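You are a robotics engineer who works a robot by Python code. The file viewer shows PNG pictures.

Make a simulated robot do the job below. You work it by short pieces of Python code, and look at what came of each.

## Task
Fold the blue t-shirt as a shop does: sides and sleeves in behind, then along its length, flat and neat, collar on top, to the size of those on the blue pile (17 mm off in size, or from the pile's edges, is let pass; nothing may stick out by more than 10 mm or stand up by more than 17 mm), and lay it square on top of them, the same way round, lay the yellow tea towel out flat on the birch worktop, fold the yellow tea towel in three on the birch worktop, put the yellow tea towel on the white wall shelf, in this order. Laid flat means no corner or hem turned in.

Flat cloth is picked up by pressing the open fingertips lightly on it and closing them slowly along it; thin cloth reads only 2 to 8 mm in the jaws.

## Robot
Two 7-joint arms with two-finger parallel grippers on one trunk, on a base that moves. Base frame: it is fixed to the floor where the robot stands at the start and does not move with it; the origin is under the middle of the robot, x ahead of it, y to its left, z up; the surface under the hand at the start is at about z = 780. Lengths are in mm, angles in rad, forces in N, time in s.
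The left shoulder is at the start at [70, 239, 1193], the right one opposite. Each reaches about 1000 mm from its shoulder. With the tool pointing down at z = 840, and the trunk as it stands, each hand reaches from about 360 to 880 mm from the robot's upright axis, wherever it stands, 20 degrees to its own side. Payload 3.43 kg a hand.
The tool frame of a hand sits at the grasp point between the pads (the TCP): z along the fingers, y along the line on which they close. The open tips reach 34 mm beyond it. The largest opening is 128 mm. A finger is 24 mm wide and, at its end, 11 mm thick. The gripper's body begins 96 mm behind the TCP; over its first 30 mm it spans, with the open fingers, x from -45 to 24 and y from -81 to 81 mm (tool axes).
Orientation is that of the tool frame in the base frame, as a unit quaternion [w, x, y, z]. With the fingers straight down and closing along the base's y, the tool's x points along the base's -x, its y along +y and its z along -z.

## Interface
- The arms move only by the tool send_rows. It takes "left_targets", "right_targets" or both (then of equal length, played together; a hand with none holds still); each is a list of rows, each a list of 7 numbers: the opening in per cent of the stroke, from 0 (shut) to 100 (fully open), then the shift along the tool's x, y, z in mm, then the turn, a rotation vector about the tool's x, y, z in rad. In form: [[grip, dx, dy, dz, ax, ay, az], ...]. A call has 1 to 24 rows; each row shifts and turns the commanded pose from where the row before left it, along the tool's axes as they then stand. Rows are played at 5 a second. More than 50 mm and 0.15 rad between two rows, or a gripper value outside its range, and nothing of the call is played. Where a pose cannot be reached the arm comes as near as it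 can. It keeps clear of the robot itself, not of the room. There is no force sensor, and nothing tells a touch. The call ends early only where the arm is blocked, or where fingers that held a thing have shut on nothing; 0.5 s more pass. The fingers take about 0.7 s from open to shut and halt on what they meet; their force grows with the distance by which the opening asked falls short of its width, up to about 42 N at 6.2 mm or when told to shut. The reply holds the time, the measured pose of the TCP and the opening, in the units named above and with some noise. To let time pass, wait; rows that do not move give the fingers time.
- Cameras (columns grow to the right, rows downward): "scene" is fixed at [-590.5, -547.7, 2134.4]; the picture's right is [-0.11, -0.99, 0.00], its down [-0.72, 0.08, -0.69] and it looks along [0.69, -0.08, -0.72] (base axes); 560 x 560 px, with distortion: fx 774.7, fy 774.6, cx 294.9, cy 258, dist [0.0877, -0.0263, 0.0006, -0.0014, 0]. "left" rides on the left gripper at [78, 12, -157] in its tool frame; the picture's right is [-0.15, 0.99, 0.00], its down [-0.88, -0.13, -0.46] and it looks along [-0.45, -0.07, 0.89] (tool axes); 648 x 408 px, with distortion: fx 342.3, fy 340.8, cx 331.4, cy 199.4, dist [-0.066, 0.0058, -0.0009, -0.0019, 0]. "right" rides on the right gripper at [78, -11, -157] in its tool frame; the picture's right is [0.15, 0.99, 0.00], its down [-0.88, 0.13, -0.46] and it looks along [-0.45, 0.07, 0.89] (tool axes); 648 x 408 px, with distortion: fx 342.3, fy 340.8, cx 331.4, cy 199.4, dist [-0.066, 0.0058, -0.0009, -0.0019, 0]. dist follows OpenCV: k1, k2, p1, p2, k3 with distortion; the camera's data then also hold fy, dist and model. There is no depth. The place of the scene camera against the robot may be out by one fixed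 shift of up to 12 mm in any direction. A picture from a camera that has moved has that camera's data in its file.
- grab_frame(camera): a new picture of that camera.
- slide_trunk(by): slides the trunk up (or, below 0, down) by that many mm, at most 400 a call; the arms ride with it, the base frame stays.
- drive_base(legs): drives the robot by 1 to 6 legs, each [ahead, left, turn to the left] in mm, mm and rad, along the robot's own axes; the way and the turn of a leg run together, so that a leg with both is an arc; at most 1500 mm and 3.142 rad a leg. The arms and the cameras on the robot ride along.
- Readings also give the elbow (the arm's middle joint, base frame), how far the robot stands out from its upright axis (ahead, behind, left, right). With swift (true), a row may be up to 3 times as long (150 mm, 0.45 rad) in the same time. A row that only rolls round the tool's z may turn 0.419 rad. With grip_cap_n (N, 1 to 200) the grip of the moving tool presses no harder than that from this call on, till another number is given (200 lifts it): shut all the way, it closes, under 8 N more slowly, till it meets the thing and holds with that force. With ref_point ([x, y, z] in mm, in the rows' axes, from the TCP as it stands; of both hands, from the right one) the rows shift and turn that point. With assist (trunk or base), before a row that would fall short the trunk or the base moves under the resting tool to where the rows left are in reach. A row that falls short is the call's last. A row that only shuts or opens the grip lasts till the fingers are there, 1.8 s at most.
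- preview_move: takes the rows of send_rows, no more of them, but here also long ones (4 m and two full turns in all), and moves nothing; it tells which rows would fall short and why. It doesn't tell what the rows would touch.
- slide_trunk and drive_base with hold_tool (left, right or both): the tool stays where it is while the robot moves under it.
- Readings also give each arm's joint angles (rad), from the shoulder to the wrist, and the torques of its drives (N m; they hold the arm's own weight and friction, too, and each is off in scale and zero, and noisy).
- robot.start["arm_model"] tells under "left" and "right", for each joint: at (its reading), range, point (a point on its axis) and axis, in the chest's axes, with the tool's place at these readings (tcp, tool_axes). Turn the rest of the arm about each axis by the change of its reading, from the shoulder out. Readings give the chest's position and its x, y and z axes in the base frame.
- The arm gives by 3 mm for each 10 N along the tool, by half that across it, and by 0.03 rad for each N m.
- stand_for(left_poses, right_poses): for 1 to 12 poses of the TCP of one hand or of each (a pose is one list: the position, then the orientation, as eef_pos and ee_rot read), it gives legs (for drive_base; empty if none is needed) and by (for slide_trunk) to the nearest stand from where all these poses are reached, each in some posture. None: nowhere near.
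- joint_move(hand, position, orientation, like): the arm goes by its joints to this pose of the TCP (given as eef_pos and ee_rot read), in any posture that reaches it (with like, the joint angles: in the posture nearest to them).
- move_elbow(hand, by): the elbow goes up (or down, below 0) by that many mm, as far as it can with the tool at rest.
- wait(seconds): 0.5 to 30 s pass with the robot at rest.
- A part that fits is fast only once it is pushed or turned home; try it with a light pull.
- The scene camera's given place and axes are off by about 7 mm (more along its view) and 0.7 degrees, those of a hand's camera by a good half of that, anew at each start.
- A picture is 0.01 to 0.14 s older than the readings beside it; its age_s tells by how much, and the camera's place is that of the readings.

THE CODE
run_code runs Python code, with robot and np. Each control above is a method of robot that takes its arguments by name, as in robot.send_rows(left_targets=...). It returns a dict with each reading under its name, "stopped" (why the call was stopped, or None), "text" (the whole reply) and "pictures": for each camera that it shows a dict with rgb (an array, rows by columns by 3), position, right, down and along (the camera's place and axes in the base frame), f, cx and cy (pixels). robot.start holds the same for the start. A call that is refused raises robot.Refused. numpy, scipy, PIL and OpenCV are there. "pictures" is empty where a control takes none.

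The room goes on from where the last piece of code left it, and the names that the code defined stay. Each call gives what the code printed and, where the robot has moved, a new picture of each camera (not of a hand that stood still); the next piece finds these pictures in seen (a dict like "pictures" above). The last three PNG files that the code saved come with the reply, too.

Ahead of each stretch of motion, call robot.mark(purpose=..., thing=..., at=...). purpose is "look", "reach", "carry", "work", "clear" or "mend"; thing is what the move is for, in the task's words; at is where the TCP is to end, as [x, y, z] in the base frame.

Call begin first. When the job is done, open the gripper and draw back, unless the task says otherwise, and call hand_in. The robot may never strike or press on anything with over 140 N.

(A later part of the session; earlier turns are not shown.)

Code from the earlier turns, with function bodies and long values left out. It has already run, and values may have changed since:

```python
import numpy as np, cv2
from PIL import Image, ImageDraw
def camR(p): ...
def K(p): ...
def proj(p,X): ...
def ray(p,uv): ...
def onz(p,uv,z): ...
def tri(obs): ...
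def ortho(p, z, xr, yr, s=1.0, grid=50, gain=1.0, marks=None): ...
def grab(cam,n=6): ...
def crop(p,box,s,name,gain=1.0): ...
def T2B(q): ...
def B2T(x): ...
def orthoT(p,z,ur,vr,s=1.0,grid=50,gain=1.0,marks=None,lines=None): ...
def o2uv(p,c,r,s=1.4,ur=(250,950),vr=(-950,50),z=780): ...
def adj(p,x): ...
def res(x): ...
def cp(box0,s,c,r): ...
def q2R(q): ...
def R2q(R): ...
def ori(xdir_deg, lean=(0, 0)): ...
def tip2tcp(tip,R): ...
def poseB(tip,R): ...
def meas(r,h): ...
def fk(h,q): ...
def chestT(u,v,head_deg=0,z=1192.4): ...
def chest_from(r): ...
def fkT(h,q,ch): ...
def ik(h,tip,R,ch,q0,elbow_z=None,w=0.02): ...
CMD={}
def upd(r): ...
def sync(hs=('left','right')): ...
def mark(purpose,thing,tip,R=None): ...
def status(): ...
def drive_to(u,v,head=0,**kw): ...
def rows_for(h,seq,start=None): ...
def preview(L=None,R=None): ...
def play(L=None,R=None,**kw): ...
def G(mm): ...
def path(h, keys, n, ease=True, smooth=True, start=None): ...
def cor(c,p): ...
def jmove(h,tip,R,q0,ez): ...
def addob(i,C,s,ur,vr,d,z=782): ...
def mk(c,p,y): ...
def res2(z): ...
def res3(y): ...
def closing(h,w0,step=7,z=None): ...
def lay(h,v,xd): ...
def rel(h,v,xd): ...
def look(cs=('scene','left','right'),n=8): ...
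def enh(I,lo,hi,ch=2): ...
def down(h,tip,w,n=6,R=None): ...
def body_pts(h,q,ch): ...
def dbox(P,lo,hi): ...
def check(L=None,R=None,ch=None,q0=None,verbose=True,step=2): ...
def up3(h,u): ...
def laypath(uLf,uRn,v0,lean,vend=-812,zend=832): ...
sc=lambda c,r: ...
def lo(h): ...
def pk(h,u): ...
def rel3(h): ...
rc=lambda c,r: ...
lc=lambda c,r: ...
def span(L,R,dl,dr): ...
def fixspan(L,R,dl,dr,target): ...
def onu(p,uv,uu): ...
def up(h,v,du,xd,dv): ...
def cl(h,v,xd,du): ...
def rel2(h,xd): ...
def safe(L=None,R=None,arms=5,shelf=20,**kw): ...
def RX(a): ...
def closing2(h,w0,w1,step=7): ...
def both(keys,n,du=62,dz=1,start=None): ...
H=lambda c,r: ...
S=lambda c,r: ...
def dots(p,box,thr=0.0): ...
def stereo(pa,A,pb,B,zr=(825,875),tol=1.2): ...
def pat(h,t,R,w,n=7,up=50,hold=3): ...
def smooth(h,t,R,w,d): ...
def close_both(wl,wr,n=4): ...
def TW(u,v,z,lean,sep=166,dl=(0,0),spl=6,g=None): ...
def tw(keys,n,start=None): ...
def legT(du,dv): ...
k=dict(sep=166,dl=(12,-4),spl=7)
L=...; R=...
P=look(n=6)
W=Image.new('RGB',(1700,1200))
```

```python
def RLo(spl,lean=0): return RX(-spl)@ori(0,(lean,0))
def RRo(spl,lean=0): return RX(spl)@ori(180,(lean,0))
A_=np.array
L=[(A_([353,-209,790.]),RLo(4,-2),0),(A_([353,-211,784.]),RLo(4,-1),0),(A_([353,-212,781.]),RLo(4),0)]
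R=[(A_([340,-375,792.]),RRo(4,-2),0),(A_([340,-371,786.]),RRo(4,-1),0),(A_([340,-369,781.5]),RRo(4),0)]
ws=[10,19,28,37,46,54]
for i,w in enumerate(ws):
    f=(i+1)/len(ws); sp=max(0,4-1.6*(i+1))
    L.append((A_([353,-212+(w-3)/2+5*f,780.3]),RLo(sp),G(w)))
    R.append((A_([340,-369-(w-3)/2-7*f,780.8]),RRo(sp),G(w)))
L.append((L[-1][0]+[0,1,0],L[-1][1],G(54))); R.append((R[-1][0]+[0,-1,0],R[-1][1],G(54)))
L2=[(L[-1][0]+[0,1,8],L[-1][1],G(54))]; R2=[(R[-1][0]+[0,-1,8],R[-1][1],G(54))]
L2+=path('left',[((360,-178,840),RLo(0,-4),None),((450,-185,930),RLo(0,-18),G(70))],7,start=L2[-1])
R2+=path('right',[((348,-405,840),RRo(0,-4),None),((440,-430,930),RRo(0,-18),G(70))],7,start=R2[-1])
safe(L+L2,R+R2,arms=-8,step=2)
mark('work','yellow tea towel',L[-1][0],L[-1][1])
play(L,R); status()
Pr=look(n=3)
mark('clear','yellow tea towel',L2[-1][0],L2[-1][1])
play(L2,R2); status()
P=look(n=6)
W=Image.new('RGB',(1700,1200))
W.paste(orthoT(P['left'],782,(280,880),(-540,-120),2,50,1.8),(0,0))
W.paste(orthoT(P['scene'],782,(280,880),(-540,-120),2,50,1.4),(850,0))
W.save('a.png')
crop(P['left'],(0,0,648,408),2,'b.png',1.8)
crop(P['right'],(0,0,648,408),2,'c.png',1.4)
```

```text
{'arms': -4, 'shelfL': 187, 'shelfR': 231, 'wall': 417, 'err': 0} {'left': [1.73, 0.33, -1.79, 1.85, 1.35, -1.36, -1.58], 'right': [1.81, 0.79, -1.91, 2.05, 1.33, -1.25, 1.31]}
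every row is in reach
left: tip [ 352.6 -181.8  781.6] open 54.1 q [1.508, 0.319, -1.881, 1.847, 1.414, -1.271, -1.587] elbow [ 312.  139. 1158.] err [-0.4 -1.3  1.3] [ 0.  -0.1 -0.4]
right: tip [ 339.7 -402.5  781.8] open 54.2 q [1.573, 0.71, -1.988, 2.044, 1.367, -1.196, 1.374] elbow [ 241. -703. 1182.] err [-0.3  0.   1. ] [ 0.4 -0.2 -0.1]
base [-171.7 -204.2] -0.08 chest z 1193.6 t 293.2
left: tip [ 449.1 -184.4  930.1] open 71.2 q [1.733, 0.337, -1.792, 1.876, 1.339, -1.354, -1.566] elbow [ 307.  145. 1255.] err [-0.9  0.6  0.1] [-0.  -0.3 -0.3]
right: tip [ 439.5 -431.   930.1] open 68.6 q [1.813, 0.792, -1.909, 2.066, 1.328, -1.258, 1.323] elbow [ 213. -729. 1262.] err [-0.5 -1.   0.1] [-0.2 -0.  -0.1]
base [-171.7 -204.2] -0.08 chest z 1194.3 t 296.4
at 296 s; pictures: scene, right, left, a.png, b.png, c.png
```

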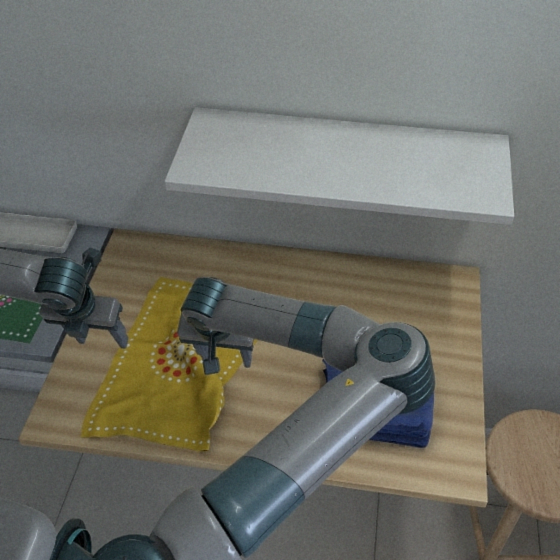

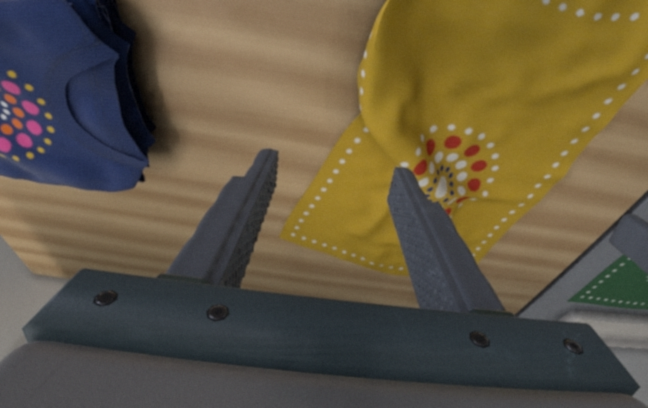

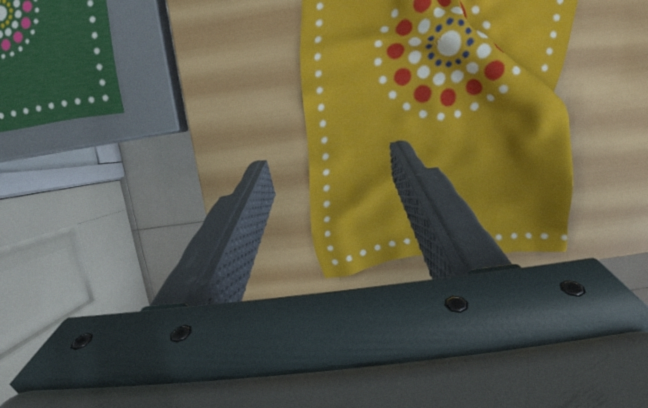

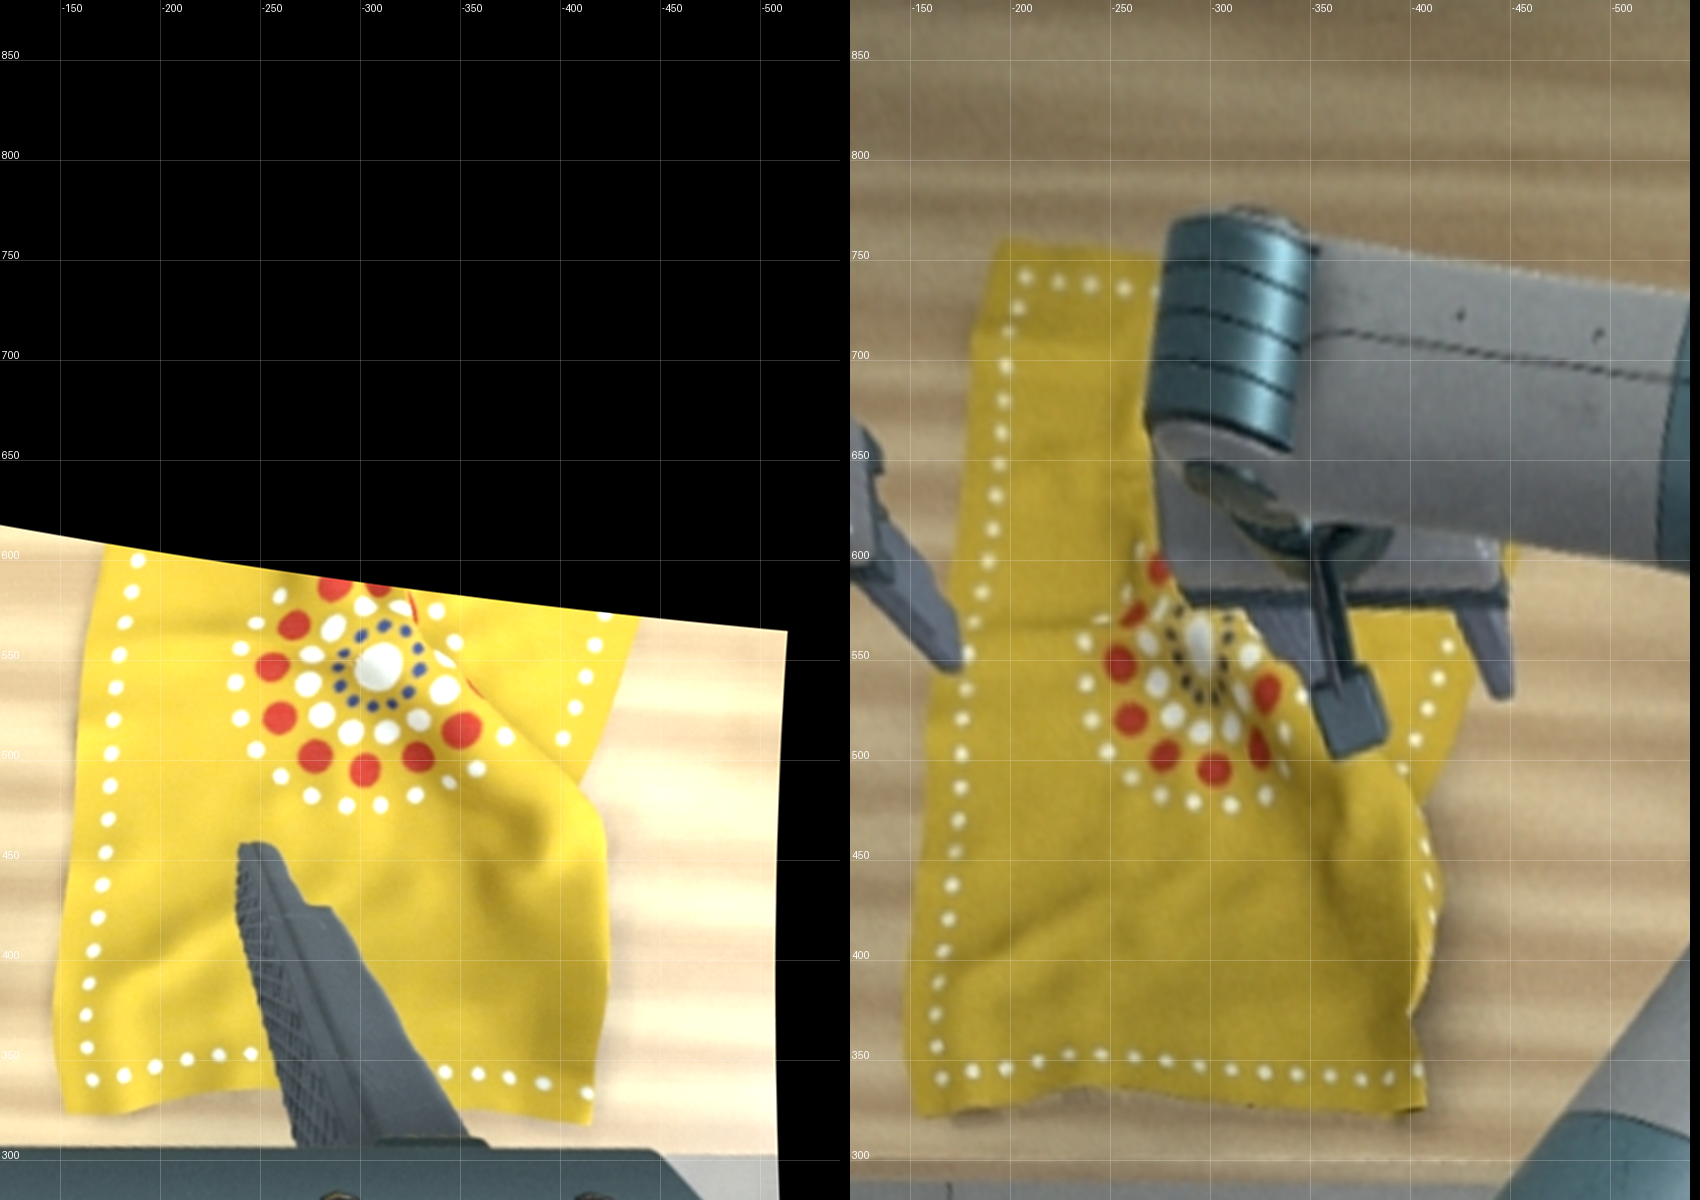

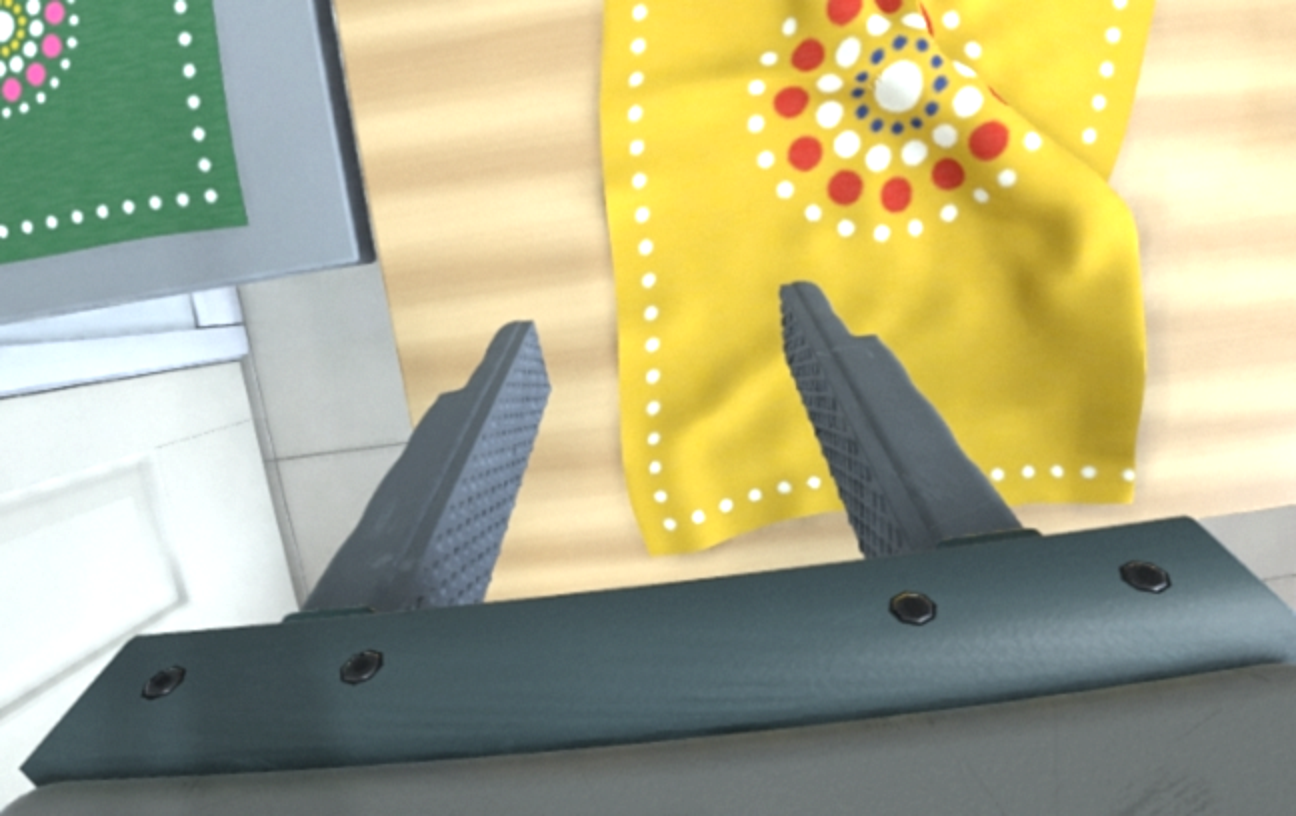

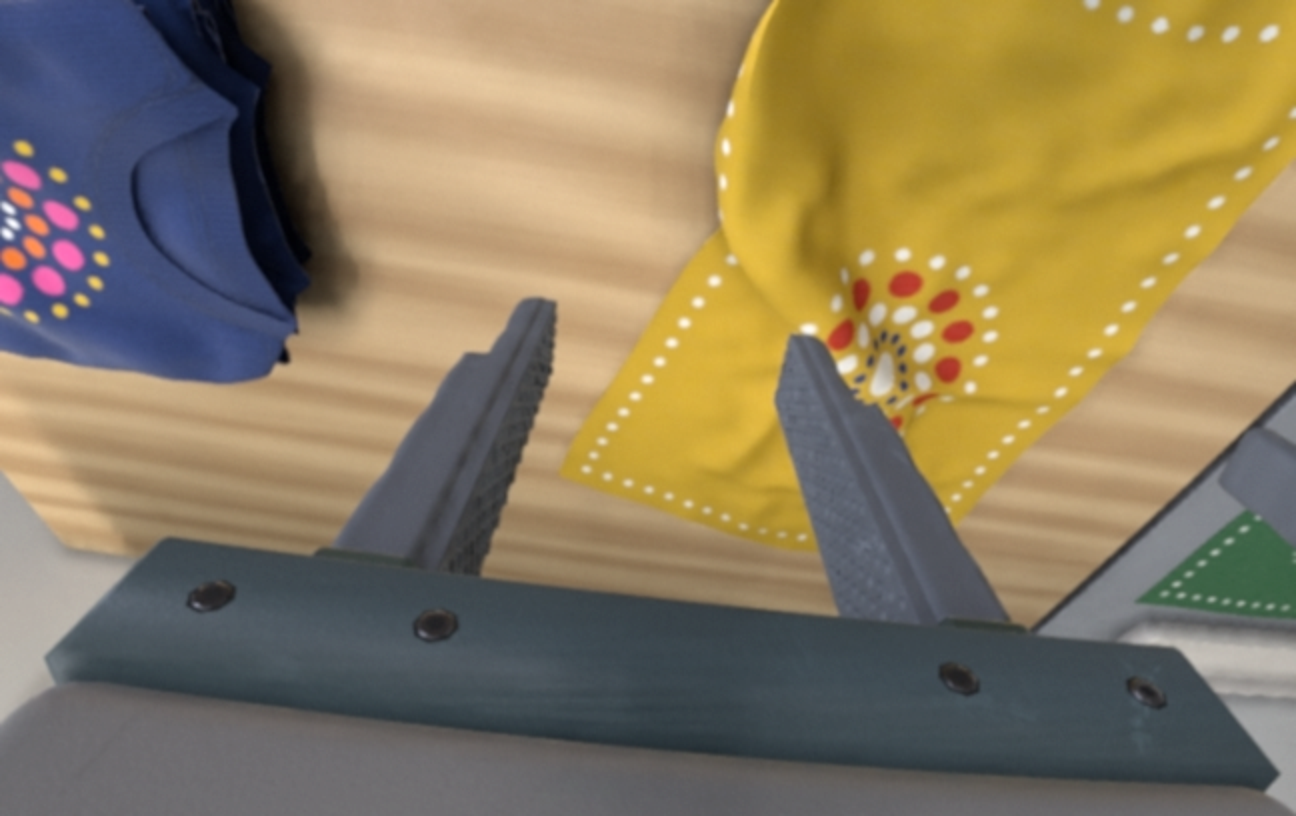

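```python
mark('reach','yellow tea towel',(689,-452,785),ori(165,(-20,0)))
drive_to(-85,-300); status()
Ra=ori(168,(-20,0)); Rb=ori(178,(-20,0))
R=path('right',[((620,-478,880),ori(174,(-20,0)),G(40)),((682,-454,825),Ra,G(20))],7)
safe(None,R)
play(R=R); status()
P=look(n=6)
W=Image.new('RGB',(1700,1200))
W.paste(orthoT(P['right'],782,(280,880),(-540,-120),2,50,1.4),(0,0))
W.paste(orthoT(P['scene'],782,(280,880),(-540,-120),2,50,1.4),(850,0))
W.save('a.png')
crop(P['right'],(0,0,648,408),2,'c.png',1.4)
```

```text
left: tip [ 537.8 -280.1  929.1] open 71.2 q [1.731, 0.335, -1.792, 1.871, 1.339, -1.354, -1.567] elbow [ 395.   50. 1254.] err [0. 0. 0.] [0. 0. 0.]
right: tip [ 527.4 -526.   928.8] open 68.6 q [1.813, 0.792, -1.909, 2.066, 1.328, -1.258, 1.321] elbow [ 300. -823. 1262.] err [0. 0. 0.] [0. 0. 0.]
base [ -87.3 -301.1] 0.09 chest z 1194.3 t 298.1
{'arms': 53, 'shelfL': 88, 'shelfR': 45, 'wall': 215, 'err': 0} {'left': [1.73, 0.34, -1.79, 1.87, 1.34, -1.35, -1.57], 'right': [1.57, 0.46, -1.89, 1.44, 1.28, -1.07, 1.32]}
every row is in reach
left: tip [ 536.6 -278.4  930.2] open 71.2 q [1.738, 0.337, -1.789, 1.876, 1.344, -1.358, -1.567] elbow [ 394.   51. 1254.] err [-1.1  1.7  1.1] [-0.1 -0.1 -0. ]
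right: tip [ 681.3 -452.7  826.2] open 19.5 q [1.583, 0.463, -1.892, 1.461, 1.286, -1.084, 1.326] elbow [ 381. -703. 1186.] err [-0.7  1.3  1.2] [-0.   0.2  0.3]
base [ -87.4 -301. ] 0.09 chest z 1190.9 t 300.1
at 300 s; pictures: scene, right, left, a.png, c.png
```

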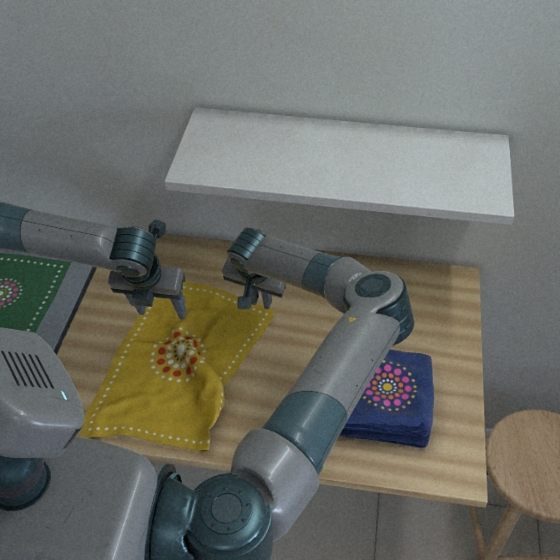

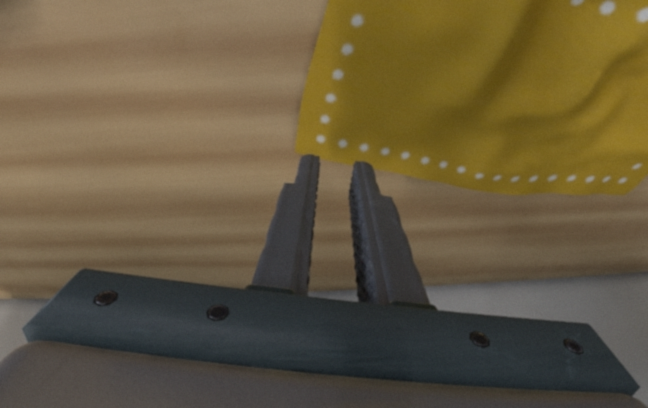

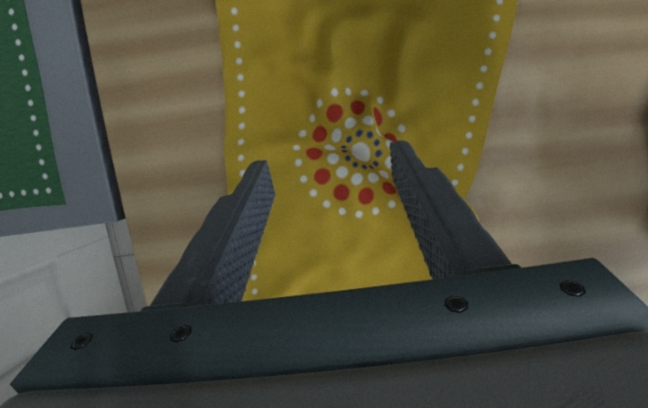

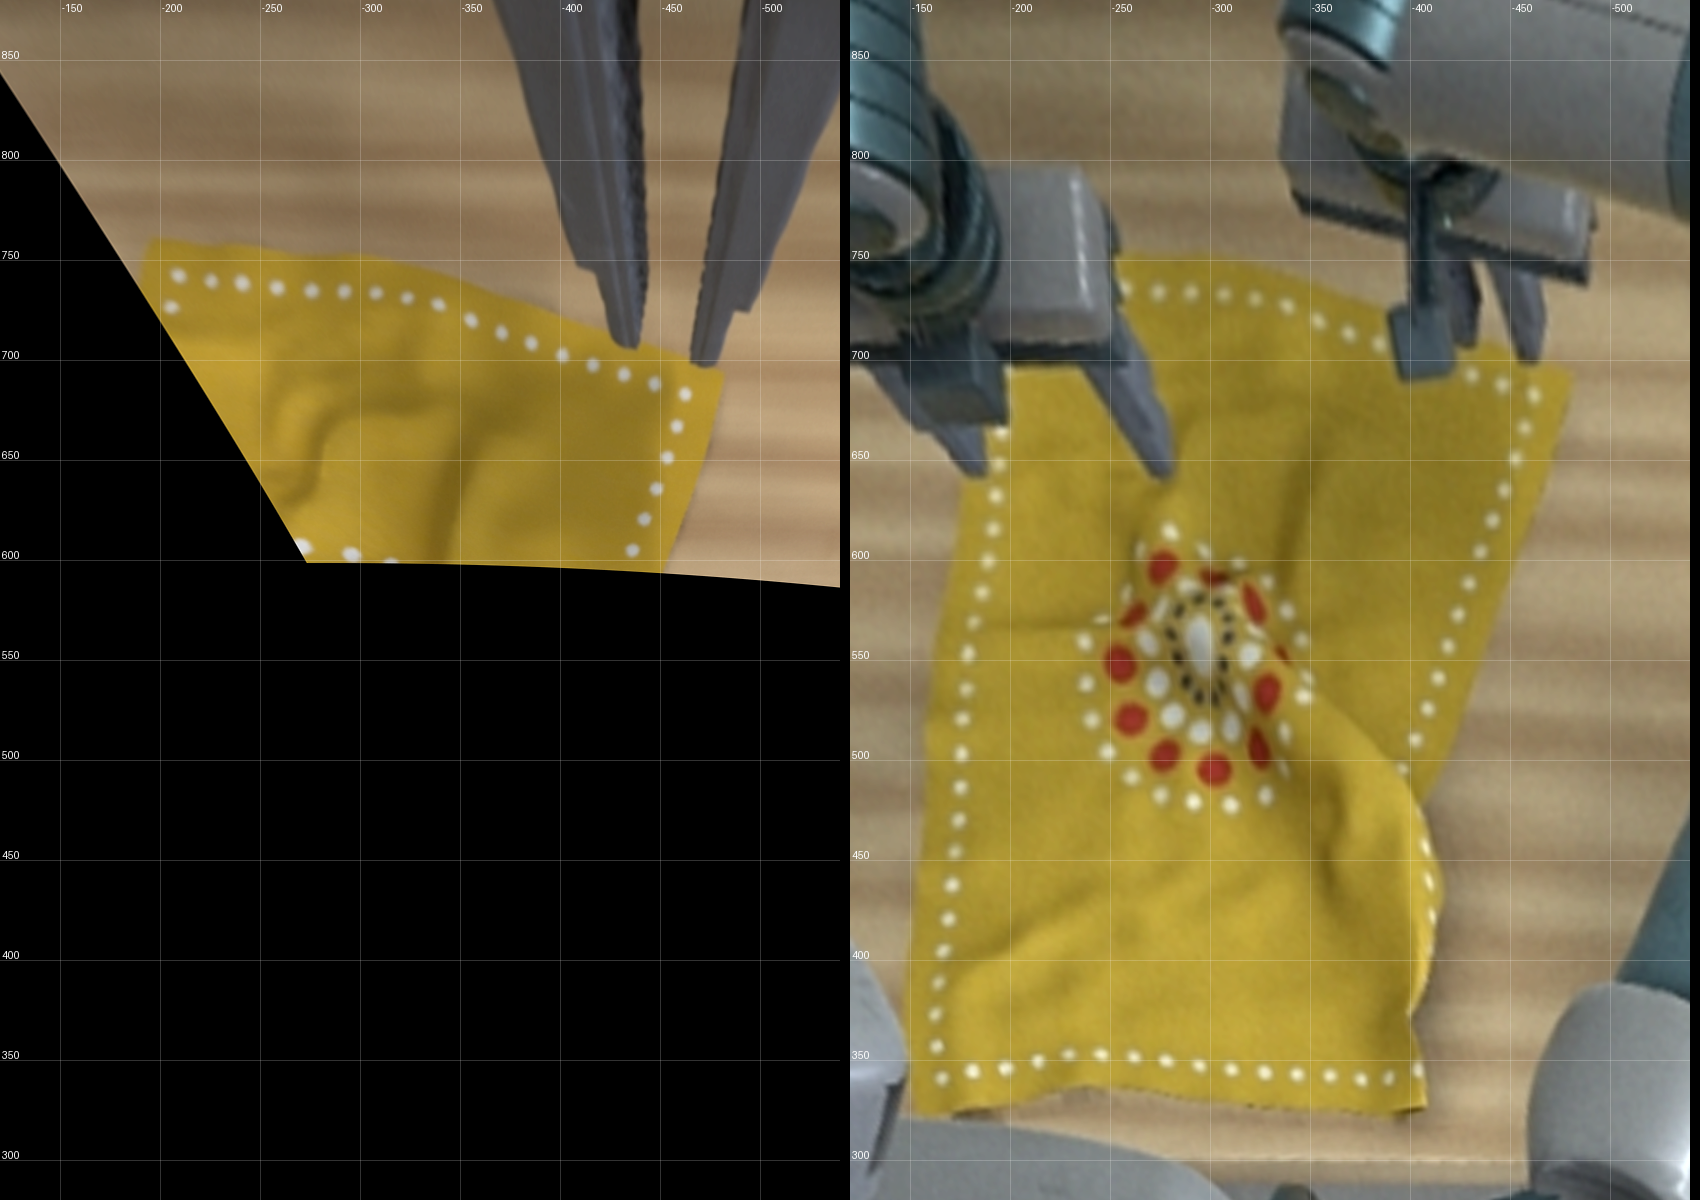

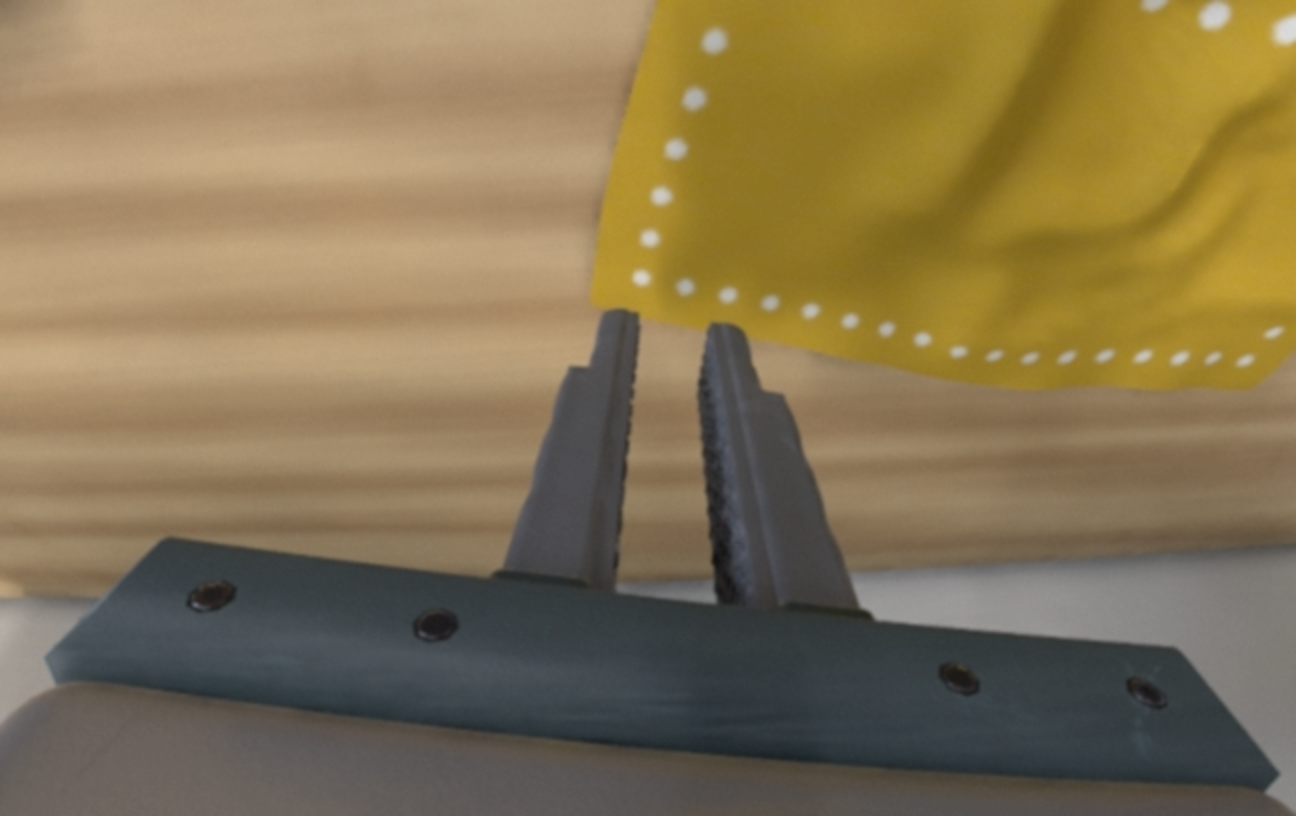

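```python
t0=A_([686,-451,783.2]); t1=A_([748,-451,783.2])
R=[(t0+[-2,-1,26],Ra,G(20)),(t0+[0,0,12],Ra,G(20)),(t0+[0,0,4],Ra,G(20)),(t0,Ra,G(20))]
R+=path('right',[(t1,Rb,None)],9,start=R[-1])
safe(None,R)
mark('work','yellow tea towel',t1,Rb)
play(R=R); status()
P=look(n=6)
W=Image.new('RGB',(1700,1200))
W.paste(orthoT(P['left'],782,(280,880),(-540,-120),2,50,1.9),(0,0))
W.paste(orthoT(P['scene'],782,(280,880),(-540,-120),2,50,1.4),(850,0))
W.save('a.png')
crop(P['right'],(0,0,648,408),2,'c.png',1.4)
```

```text
{'arms': 79, 'shelfL': 90, 'shelfR': 54, 'wall': 149, 'err': 0} {'left': [1.74, 0.34, -1.79, 1.88, 1.34, -1.36, -1.57], 'right': [1.48, 0.32, -1.88, 1.07, 1.38, -0.99, 0.91]}
every row is in reach
left: tip [ 536.6 -278.3  930.1] open 71.2 q [1.733, 0.335, -1.794, 1.874, 1.337, -1.354, -1.566] elbow [ 394.   51. 1255.] err [-1.2  1.8  1. ] [-0.2 -0.1 -0. ]
right: tip [ 747.7 -448.9  786.2] open 19.5 q [1.48, 0.326, -1.864, 1.091, 1.354, -1.005, 0.925] elbow [ 397. -647. 1148.] err [-0.3  2.1  3. ] [ 0.  -0.1  0.1]
base [ -87.4 -301. ] 0.09 chest z 1194.6 t 303.3
at 303 s; pictures: scene, right, a.png, c.png
```

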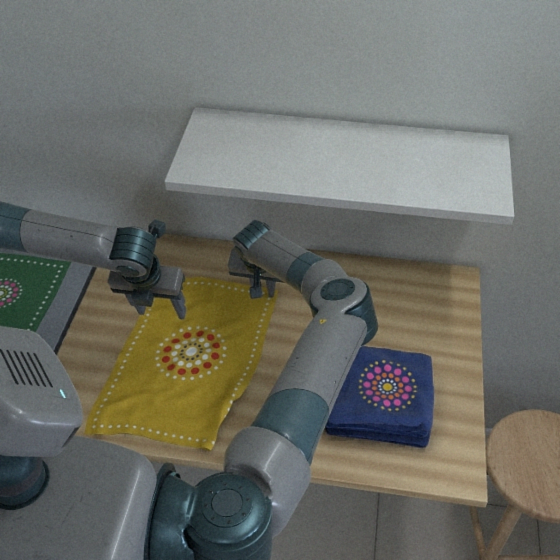

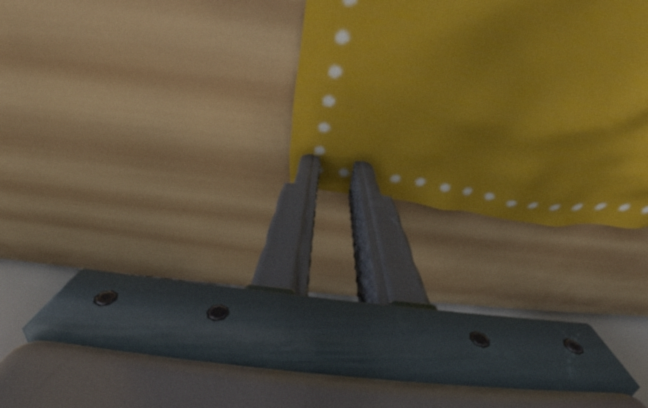

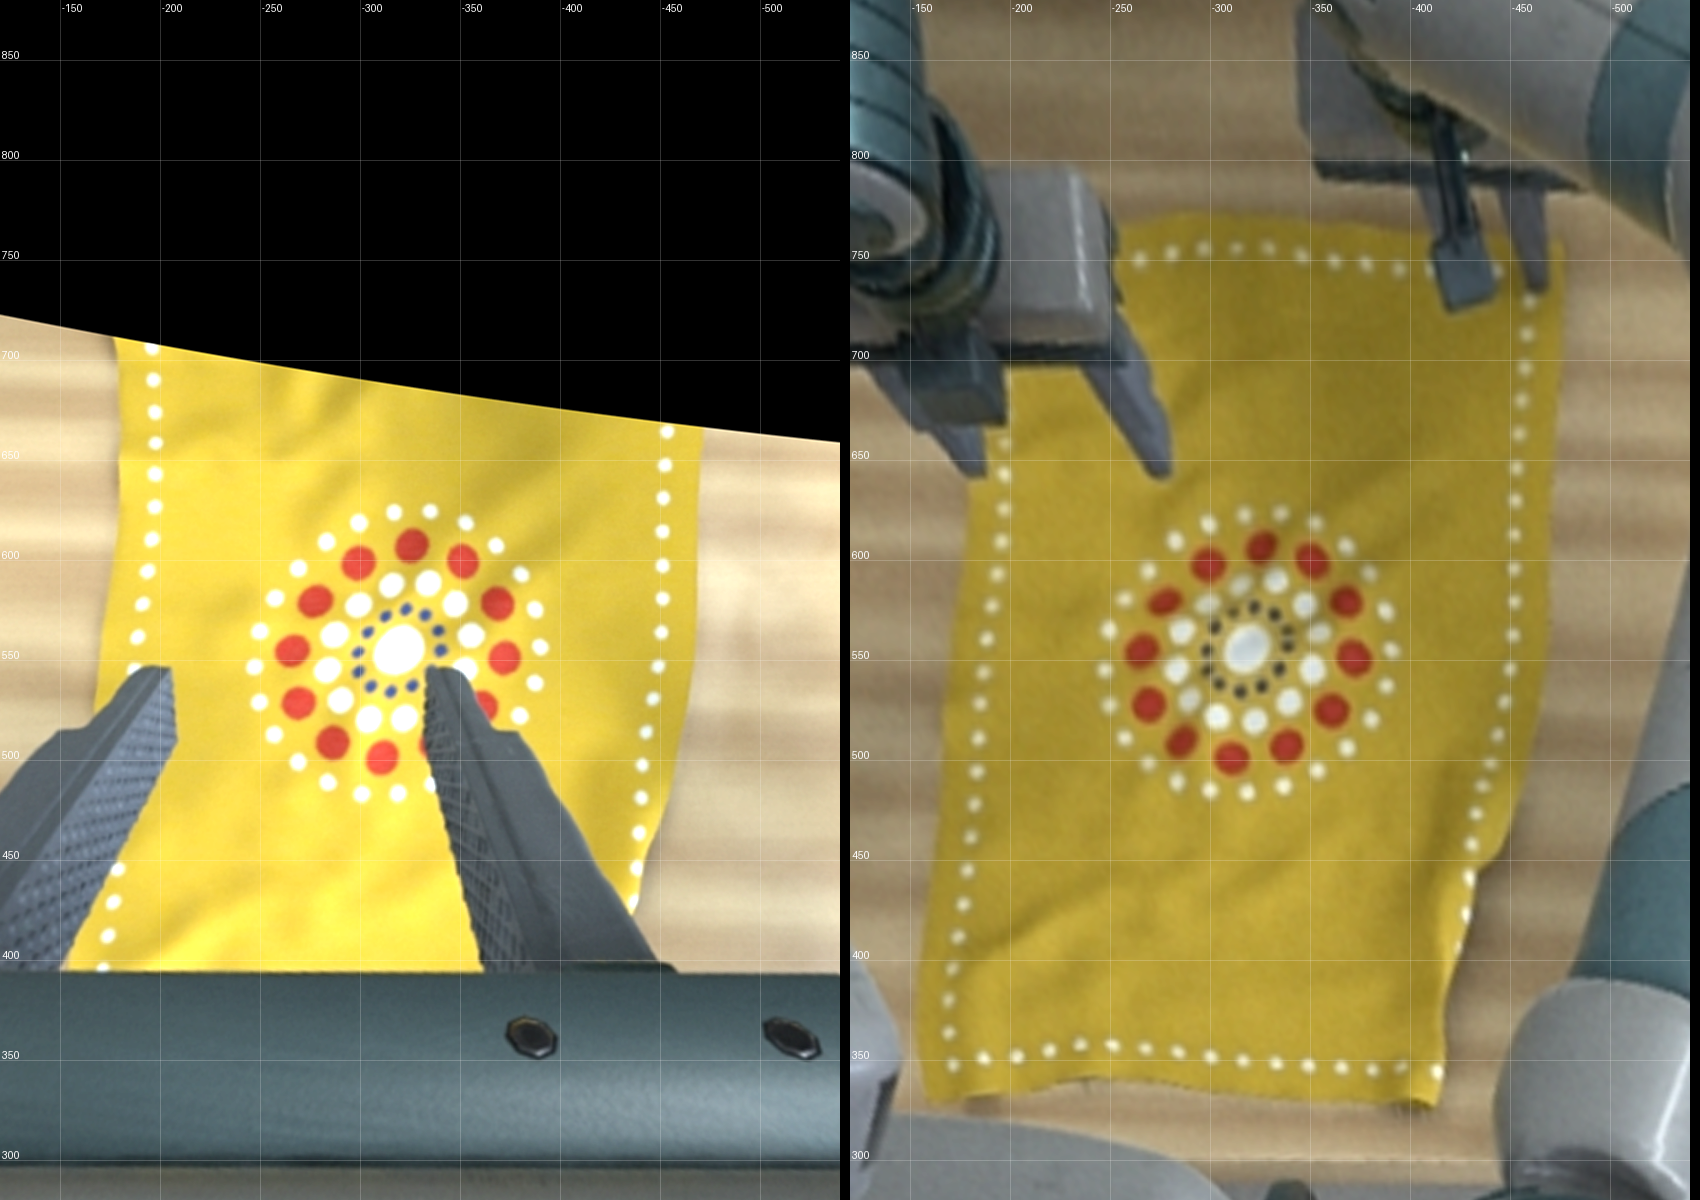

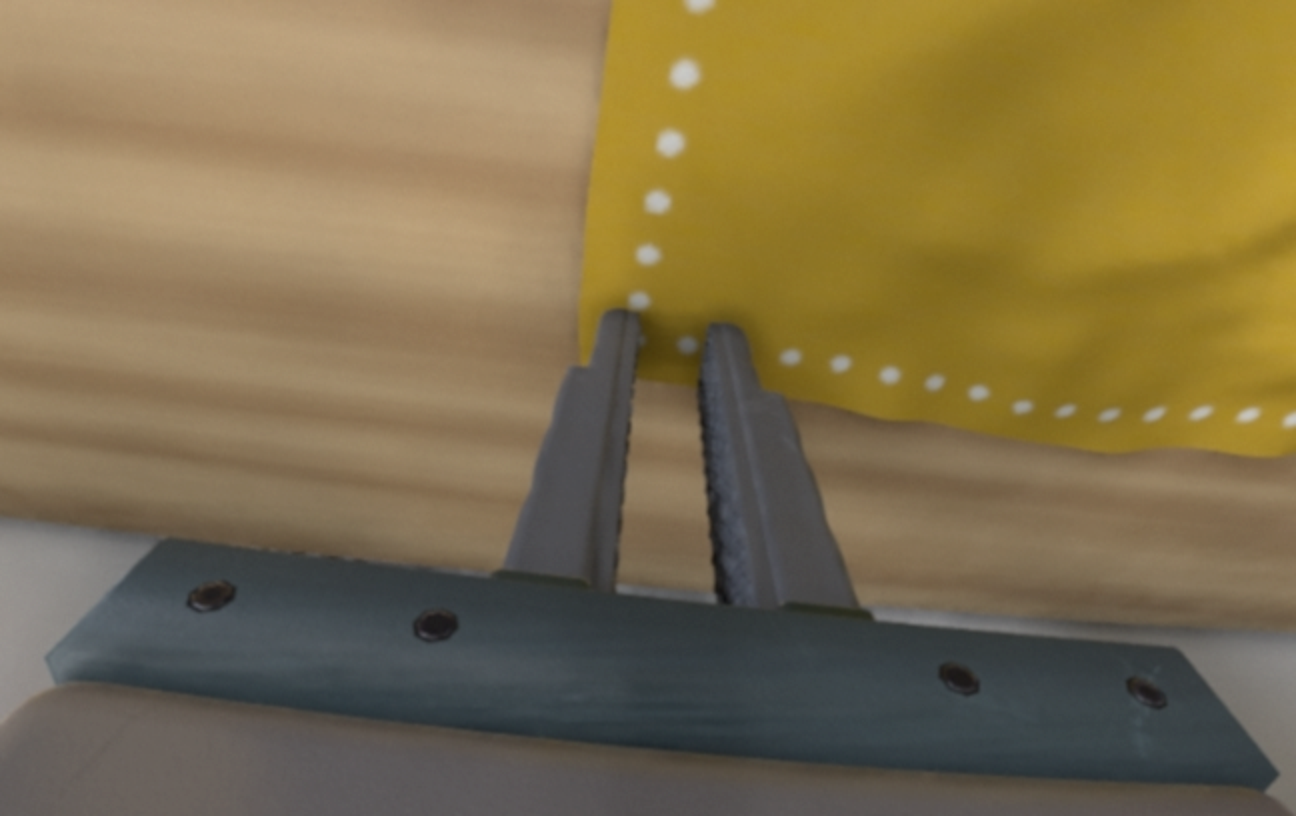

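```python
RV=ori(90,(0,0))
R=[(CMD['right'][0]+[0,0,10],CMD['right'][1],G(20))]
R+=path('right',[((725,-450,825),ori(172,(-20,0)),G(22)),((560,-410,880),ori(130,(-10,0)),G(45)),((420,-366,850),ori(96,(-1,0)),G(57)),((388,-358,815),RV,G(57))],18,start=R[-1])
L=path('left',[((470,-170,930),ori(45,(-9,4)),G(55)),((375,-120,880),ori(90,(0,4)),G(46))],16)
safe(L,R)
mark('reach','yellow tea towel',(388,-358,781),RV)
play(L,R); status()
P=look(n=6)
W=Image.new('RGB',(1700,1200))
W.paste(orthoT(P['left'],782,(280,880),(-540,-120),2,50,1.9),(0,0))
W.paste(orthoT(P['scene'],782,(280,880),(-540,-120),2,50,1.4),(850,0))
W.save('a.png')
crop(P['left'],(0,0,648,408),2,'b.png',1.8)
crop(P['right'],(0,0,648,408),2,'c.png',1.4)
```

```text
{'arms': 98, 'shelfL': 85, 'shelfR': 18, 'wall': 149, 'err': 1} {'left': [1.62, 0.8, -1.77, 2.26, 1.49, -1.35, -0.11], 'right': [0.91, 0.36, -1.08, 2.07, 1.09, -2.01, 3.0]}
Traceback (most recent call last):
  File "code106", line 5, in <module>
    safe(L,R)
    ~~~~^^^^^
AssertionError: clearance
at 303 s; pictures: none, as the robot has not moved
```

```python
RV=ori(270,(0,0))
R=[(CMD['right'][0]+[0,0,10],CMD['right'][1],G(20))]
R+=path('right',[((720,-450,822),ori(186,(-20,0)),G(22)),((560,-410,870),ori(228,(-11,0)),G(45)),((420,-366,850),ori(264,(-1,0)),G(57)),((388,-358,815),RV,G(57))],18,start=R[-1])
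L=path('left',[((470,-200,920),ori(45,(-9,4)),G(55)),((372,-170,870),ori(90,(0,4)),G(46))],16)
safe(L,R)
mark('reach','yellow tea towel',(388,-358,781),RV)
play(L,R); status()
P=look(n=6)
W=Image.new('RGB',(1700,1200))
W.paste(orthoT(P['left'],782,(280,880),(-540,-120),2,50,1.9),(0,0))
W.paste(orthoT(P['scene'],782,(280,880),(-540,-120),2,50,1.4),(850,0))
W.save('a.png')
crop(P['left'],(0,0,648,408),2,'b.png',1.8)
crop(P['right'],(0,0,648,408),2,'c.png',1.4)
```

```text
{'arms': 87, 'shelfL': 85, 'shelfR': 25, 'wall': 149, 'err': 0} {'left': [1.58, 0.67, -1.75, 2.24, 1.46, -1.36, 0.0], 'right': [1.63, 0.39, -1.97, 2.07, 1.44, -1.21, 0.12]}
Traceback (most recent call last):
  File "code107", line 5, in <module>
    safe(L,R)
    ~~~~^^^^^
Refused: give rows for one hand, or as many for the one as for the other
at 303 s; pictures: none, as the robot has not moved
```

```python
def pad(L,R):
    n=max(len(L),len(R)); return list(L)+[L[-1]]*(n-len(L)),list(R)+[R[-1]]*(n-len(R))
L,R=pad(L,R)
safe(L,R)
mark('reach','yellow tea towel',(388,-358,781),RV)
play(L,R); status()
def views(u=(280,880),v=(-540,-120),c1='left',z=782,n=6):
    global P
    P=look(n=n)
    a=orthoT(P[c1],z,u,v,2,50,1.9 if c1=='left' else 1.4); b=orthoT(P['scene'],z,u,v,2,50,1.4)
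    W=Image.new('RGB',(a.width*2+10,a.height)); W.paste(a,(0,0)); W.paste(b,(a.width+10,0)); W.save('a.png')
    crop(P['left'],(0,0,648,408),2,'b.png',1.8)
    crop(P['right'],(0,0,648,408),2,'c.png',1.4)
views()
```

```text
{'arms': 87, 'shelfL': 85, 'shelfR': 25, 'wall': 149, 'err': 0} {'left': [1.58, 0.67, -1.75, 2.24, 1.46, -1.36, 0.0], 'right': [1.63, 0.39, -1.97, 2.07, 1.44, -1.21, 0.12]}
every row is in reach
left: tip [ 371.2 -169.3  870.7] open 47.2 q [1.566, 0.679, -1.731, 2.253, 1.461, -1.375, 0.007] elbow [ 337.  184. 1187.] err [-0.8  0.7  0.7] [-0.1 -0.  -0.2]
right: tip [ 387. -357.  815.] open 55.7 q [1.651, 0.379, -1.988, 2.077, 1.44, -1.199, 0.143] elbow [ 393. -670. 1214.] err [-1.  1.  0.] [-0.2 -0.  -0.3]
base [ -87.4 -301. ] 0.09 chest z 1194.1 t 308.4
at 308 s; pictures: scene, right, left, a.png, b.png, c.png
```

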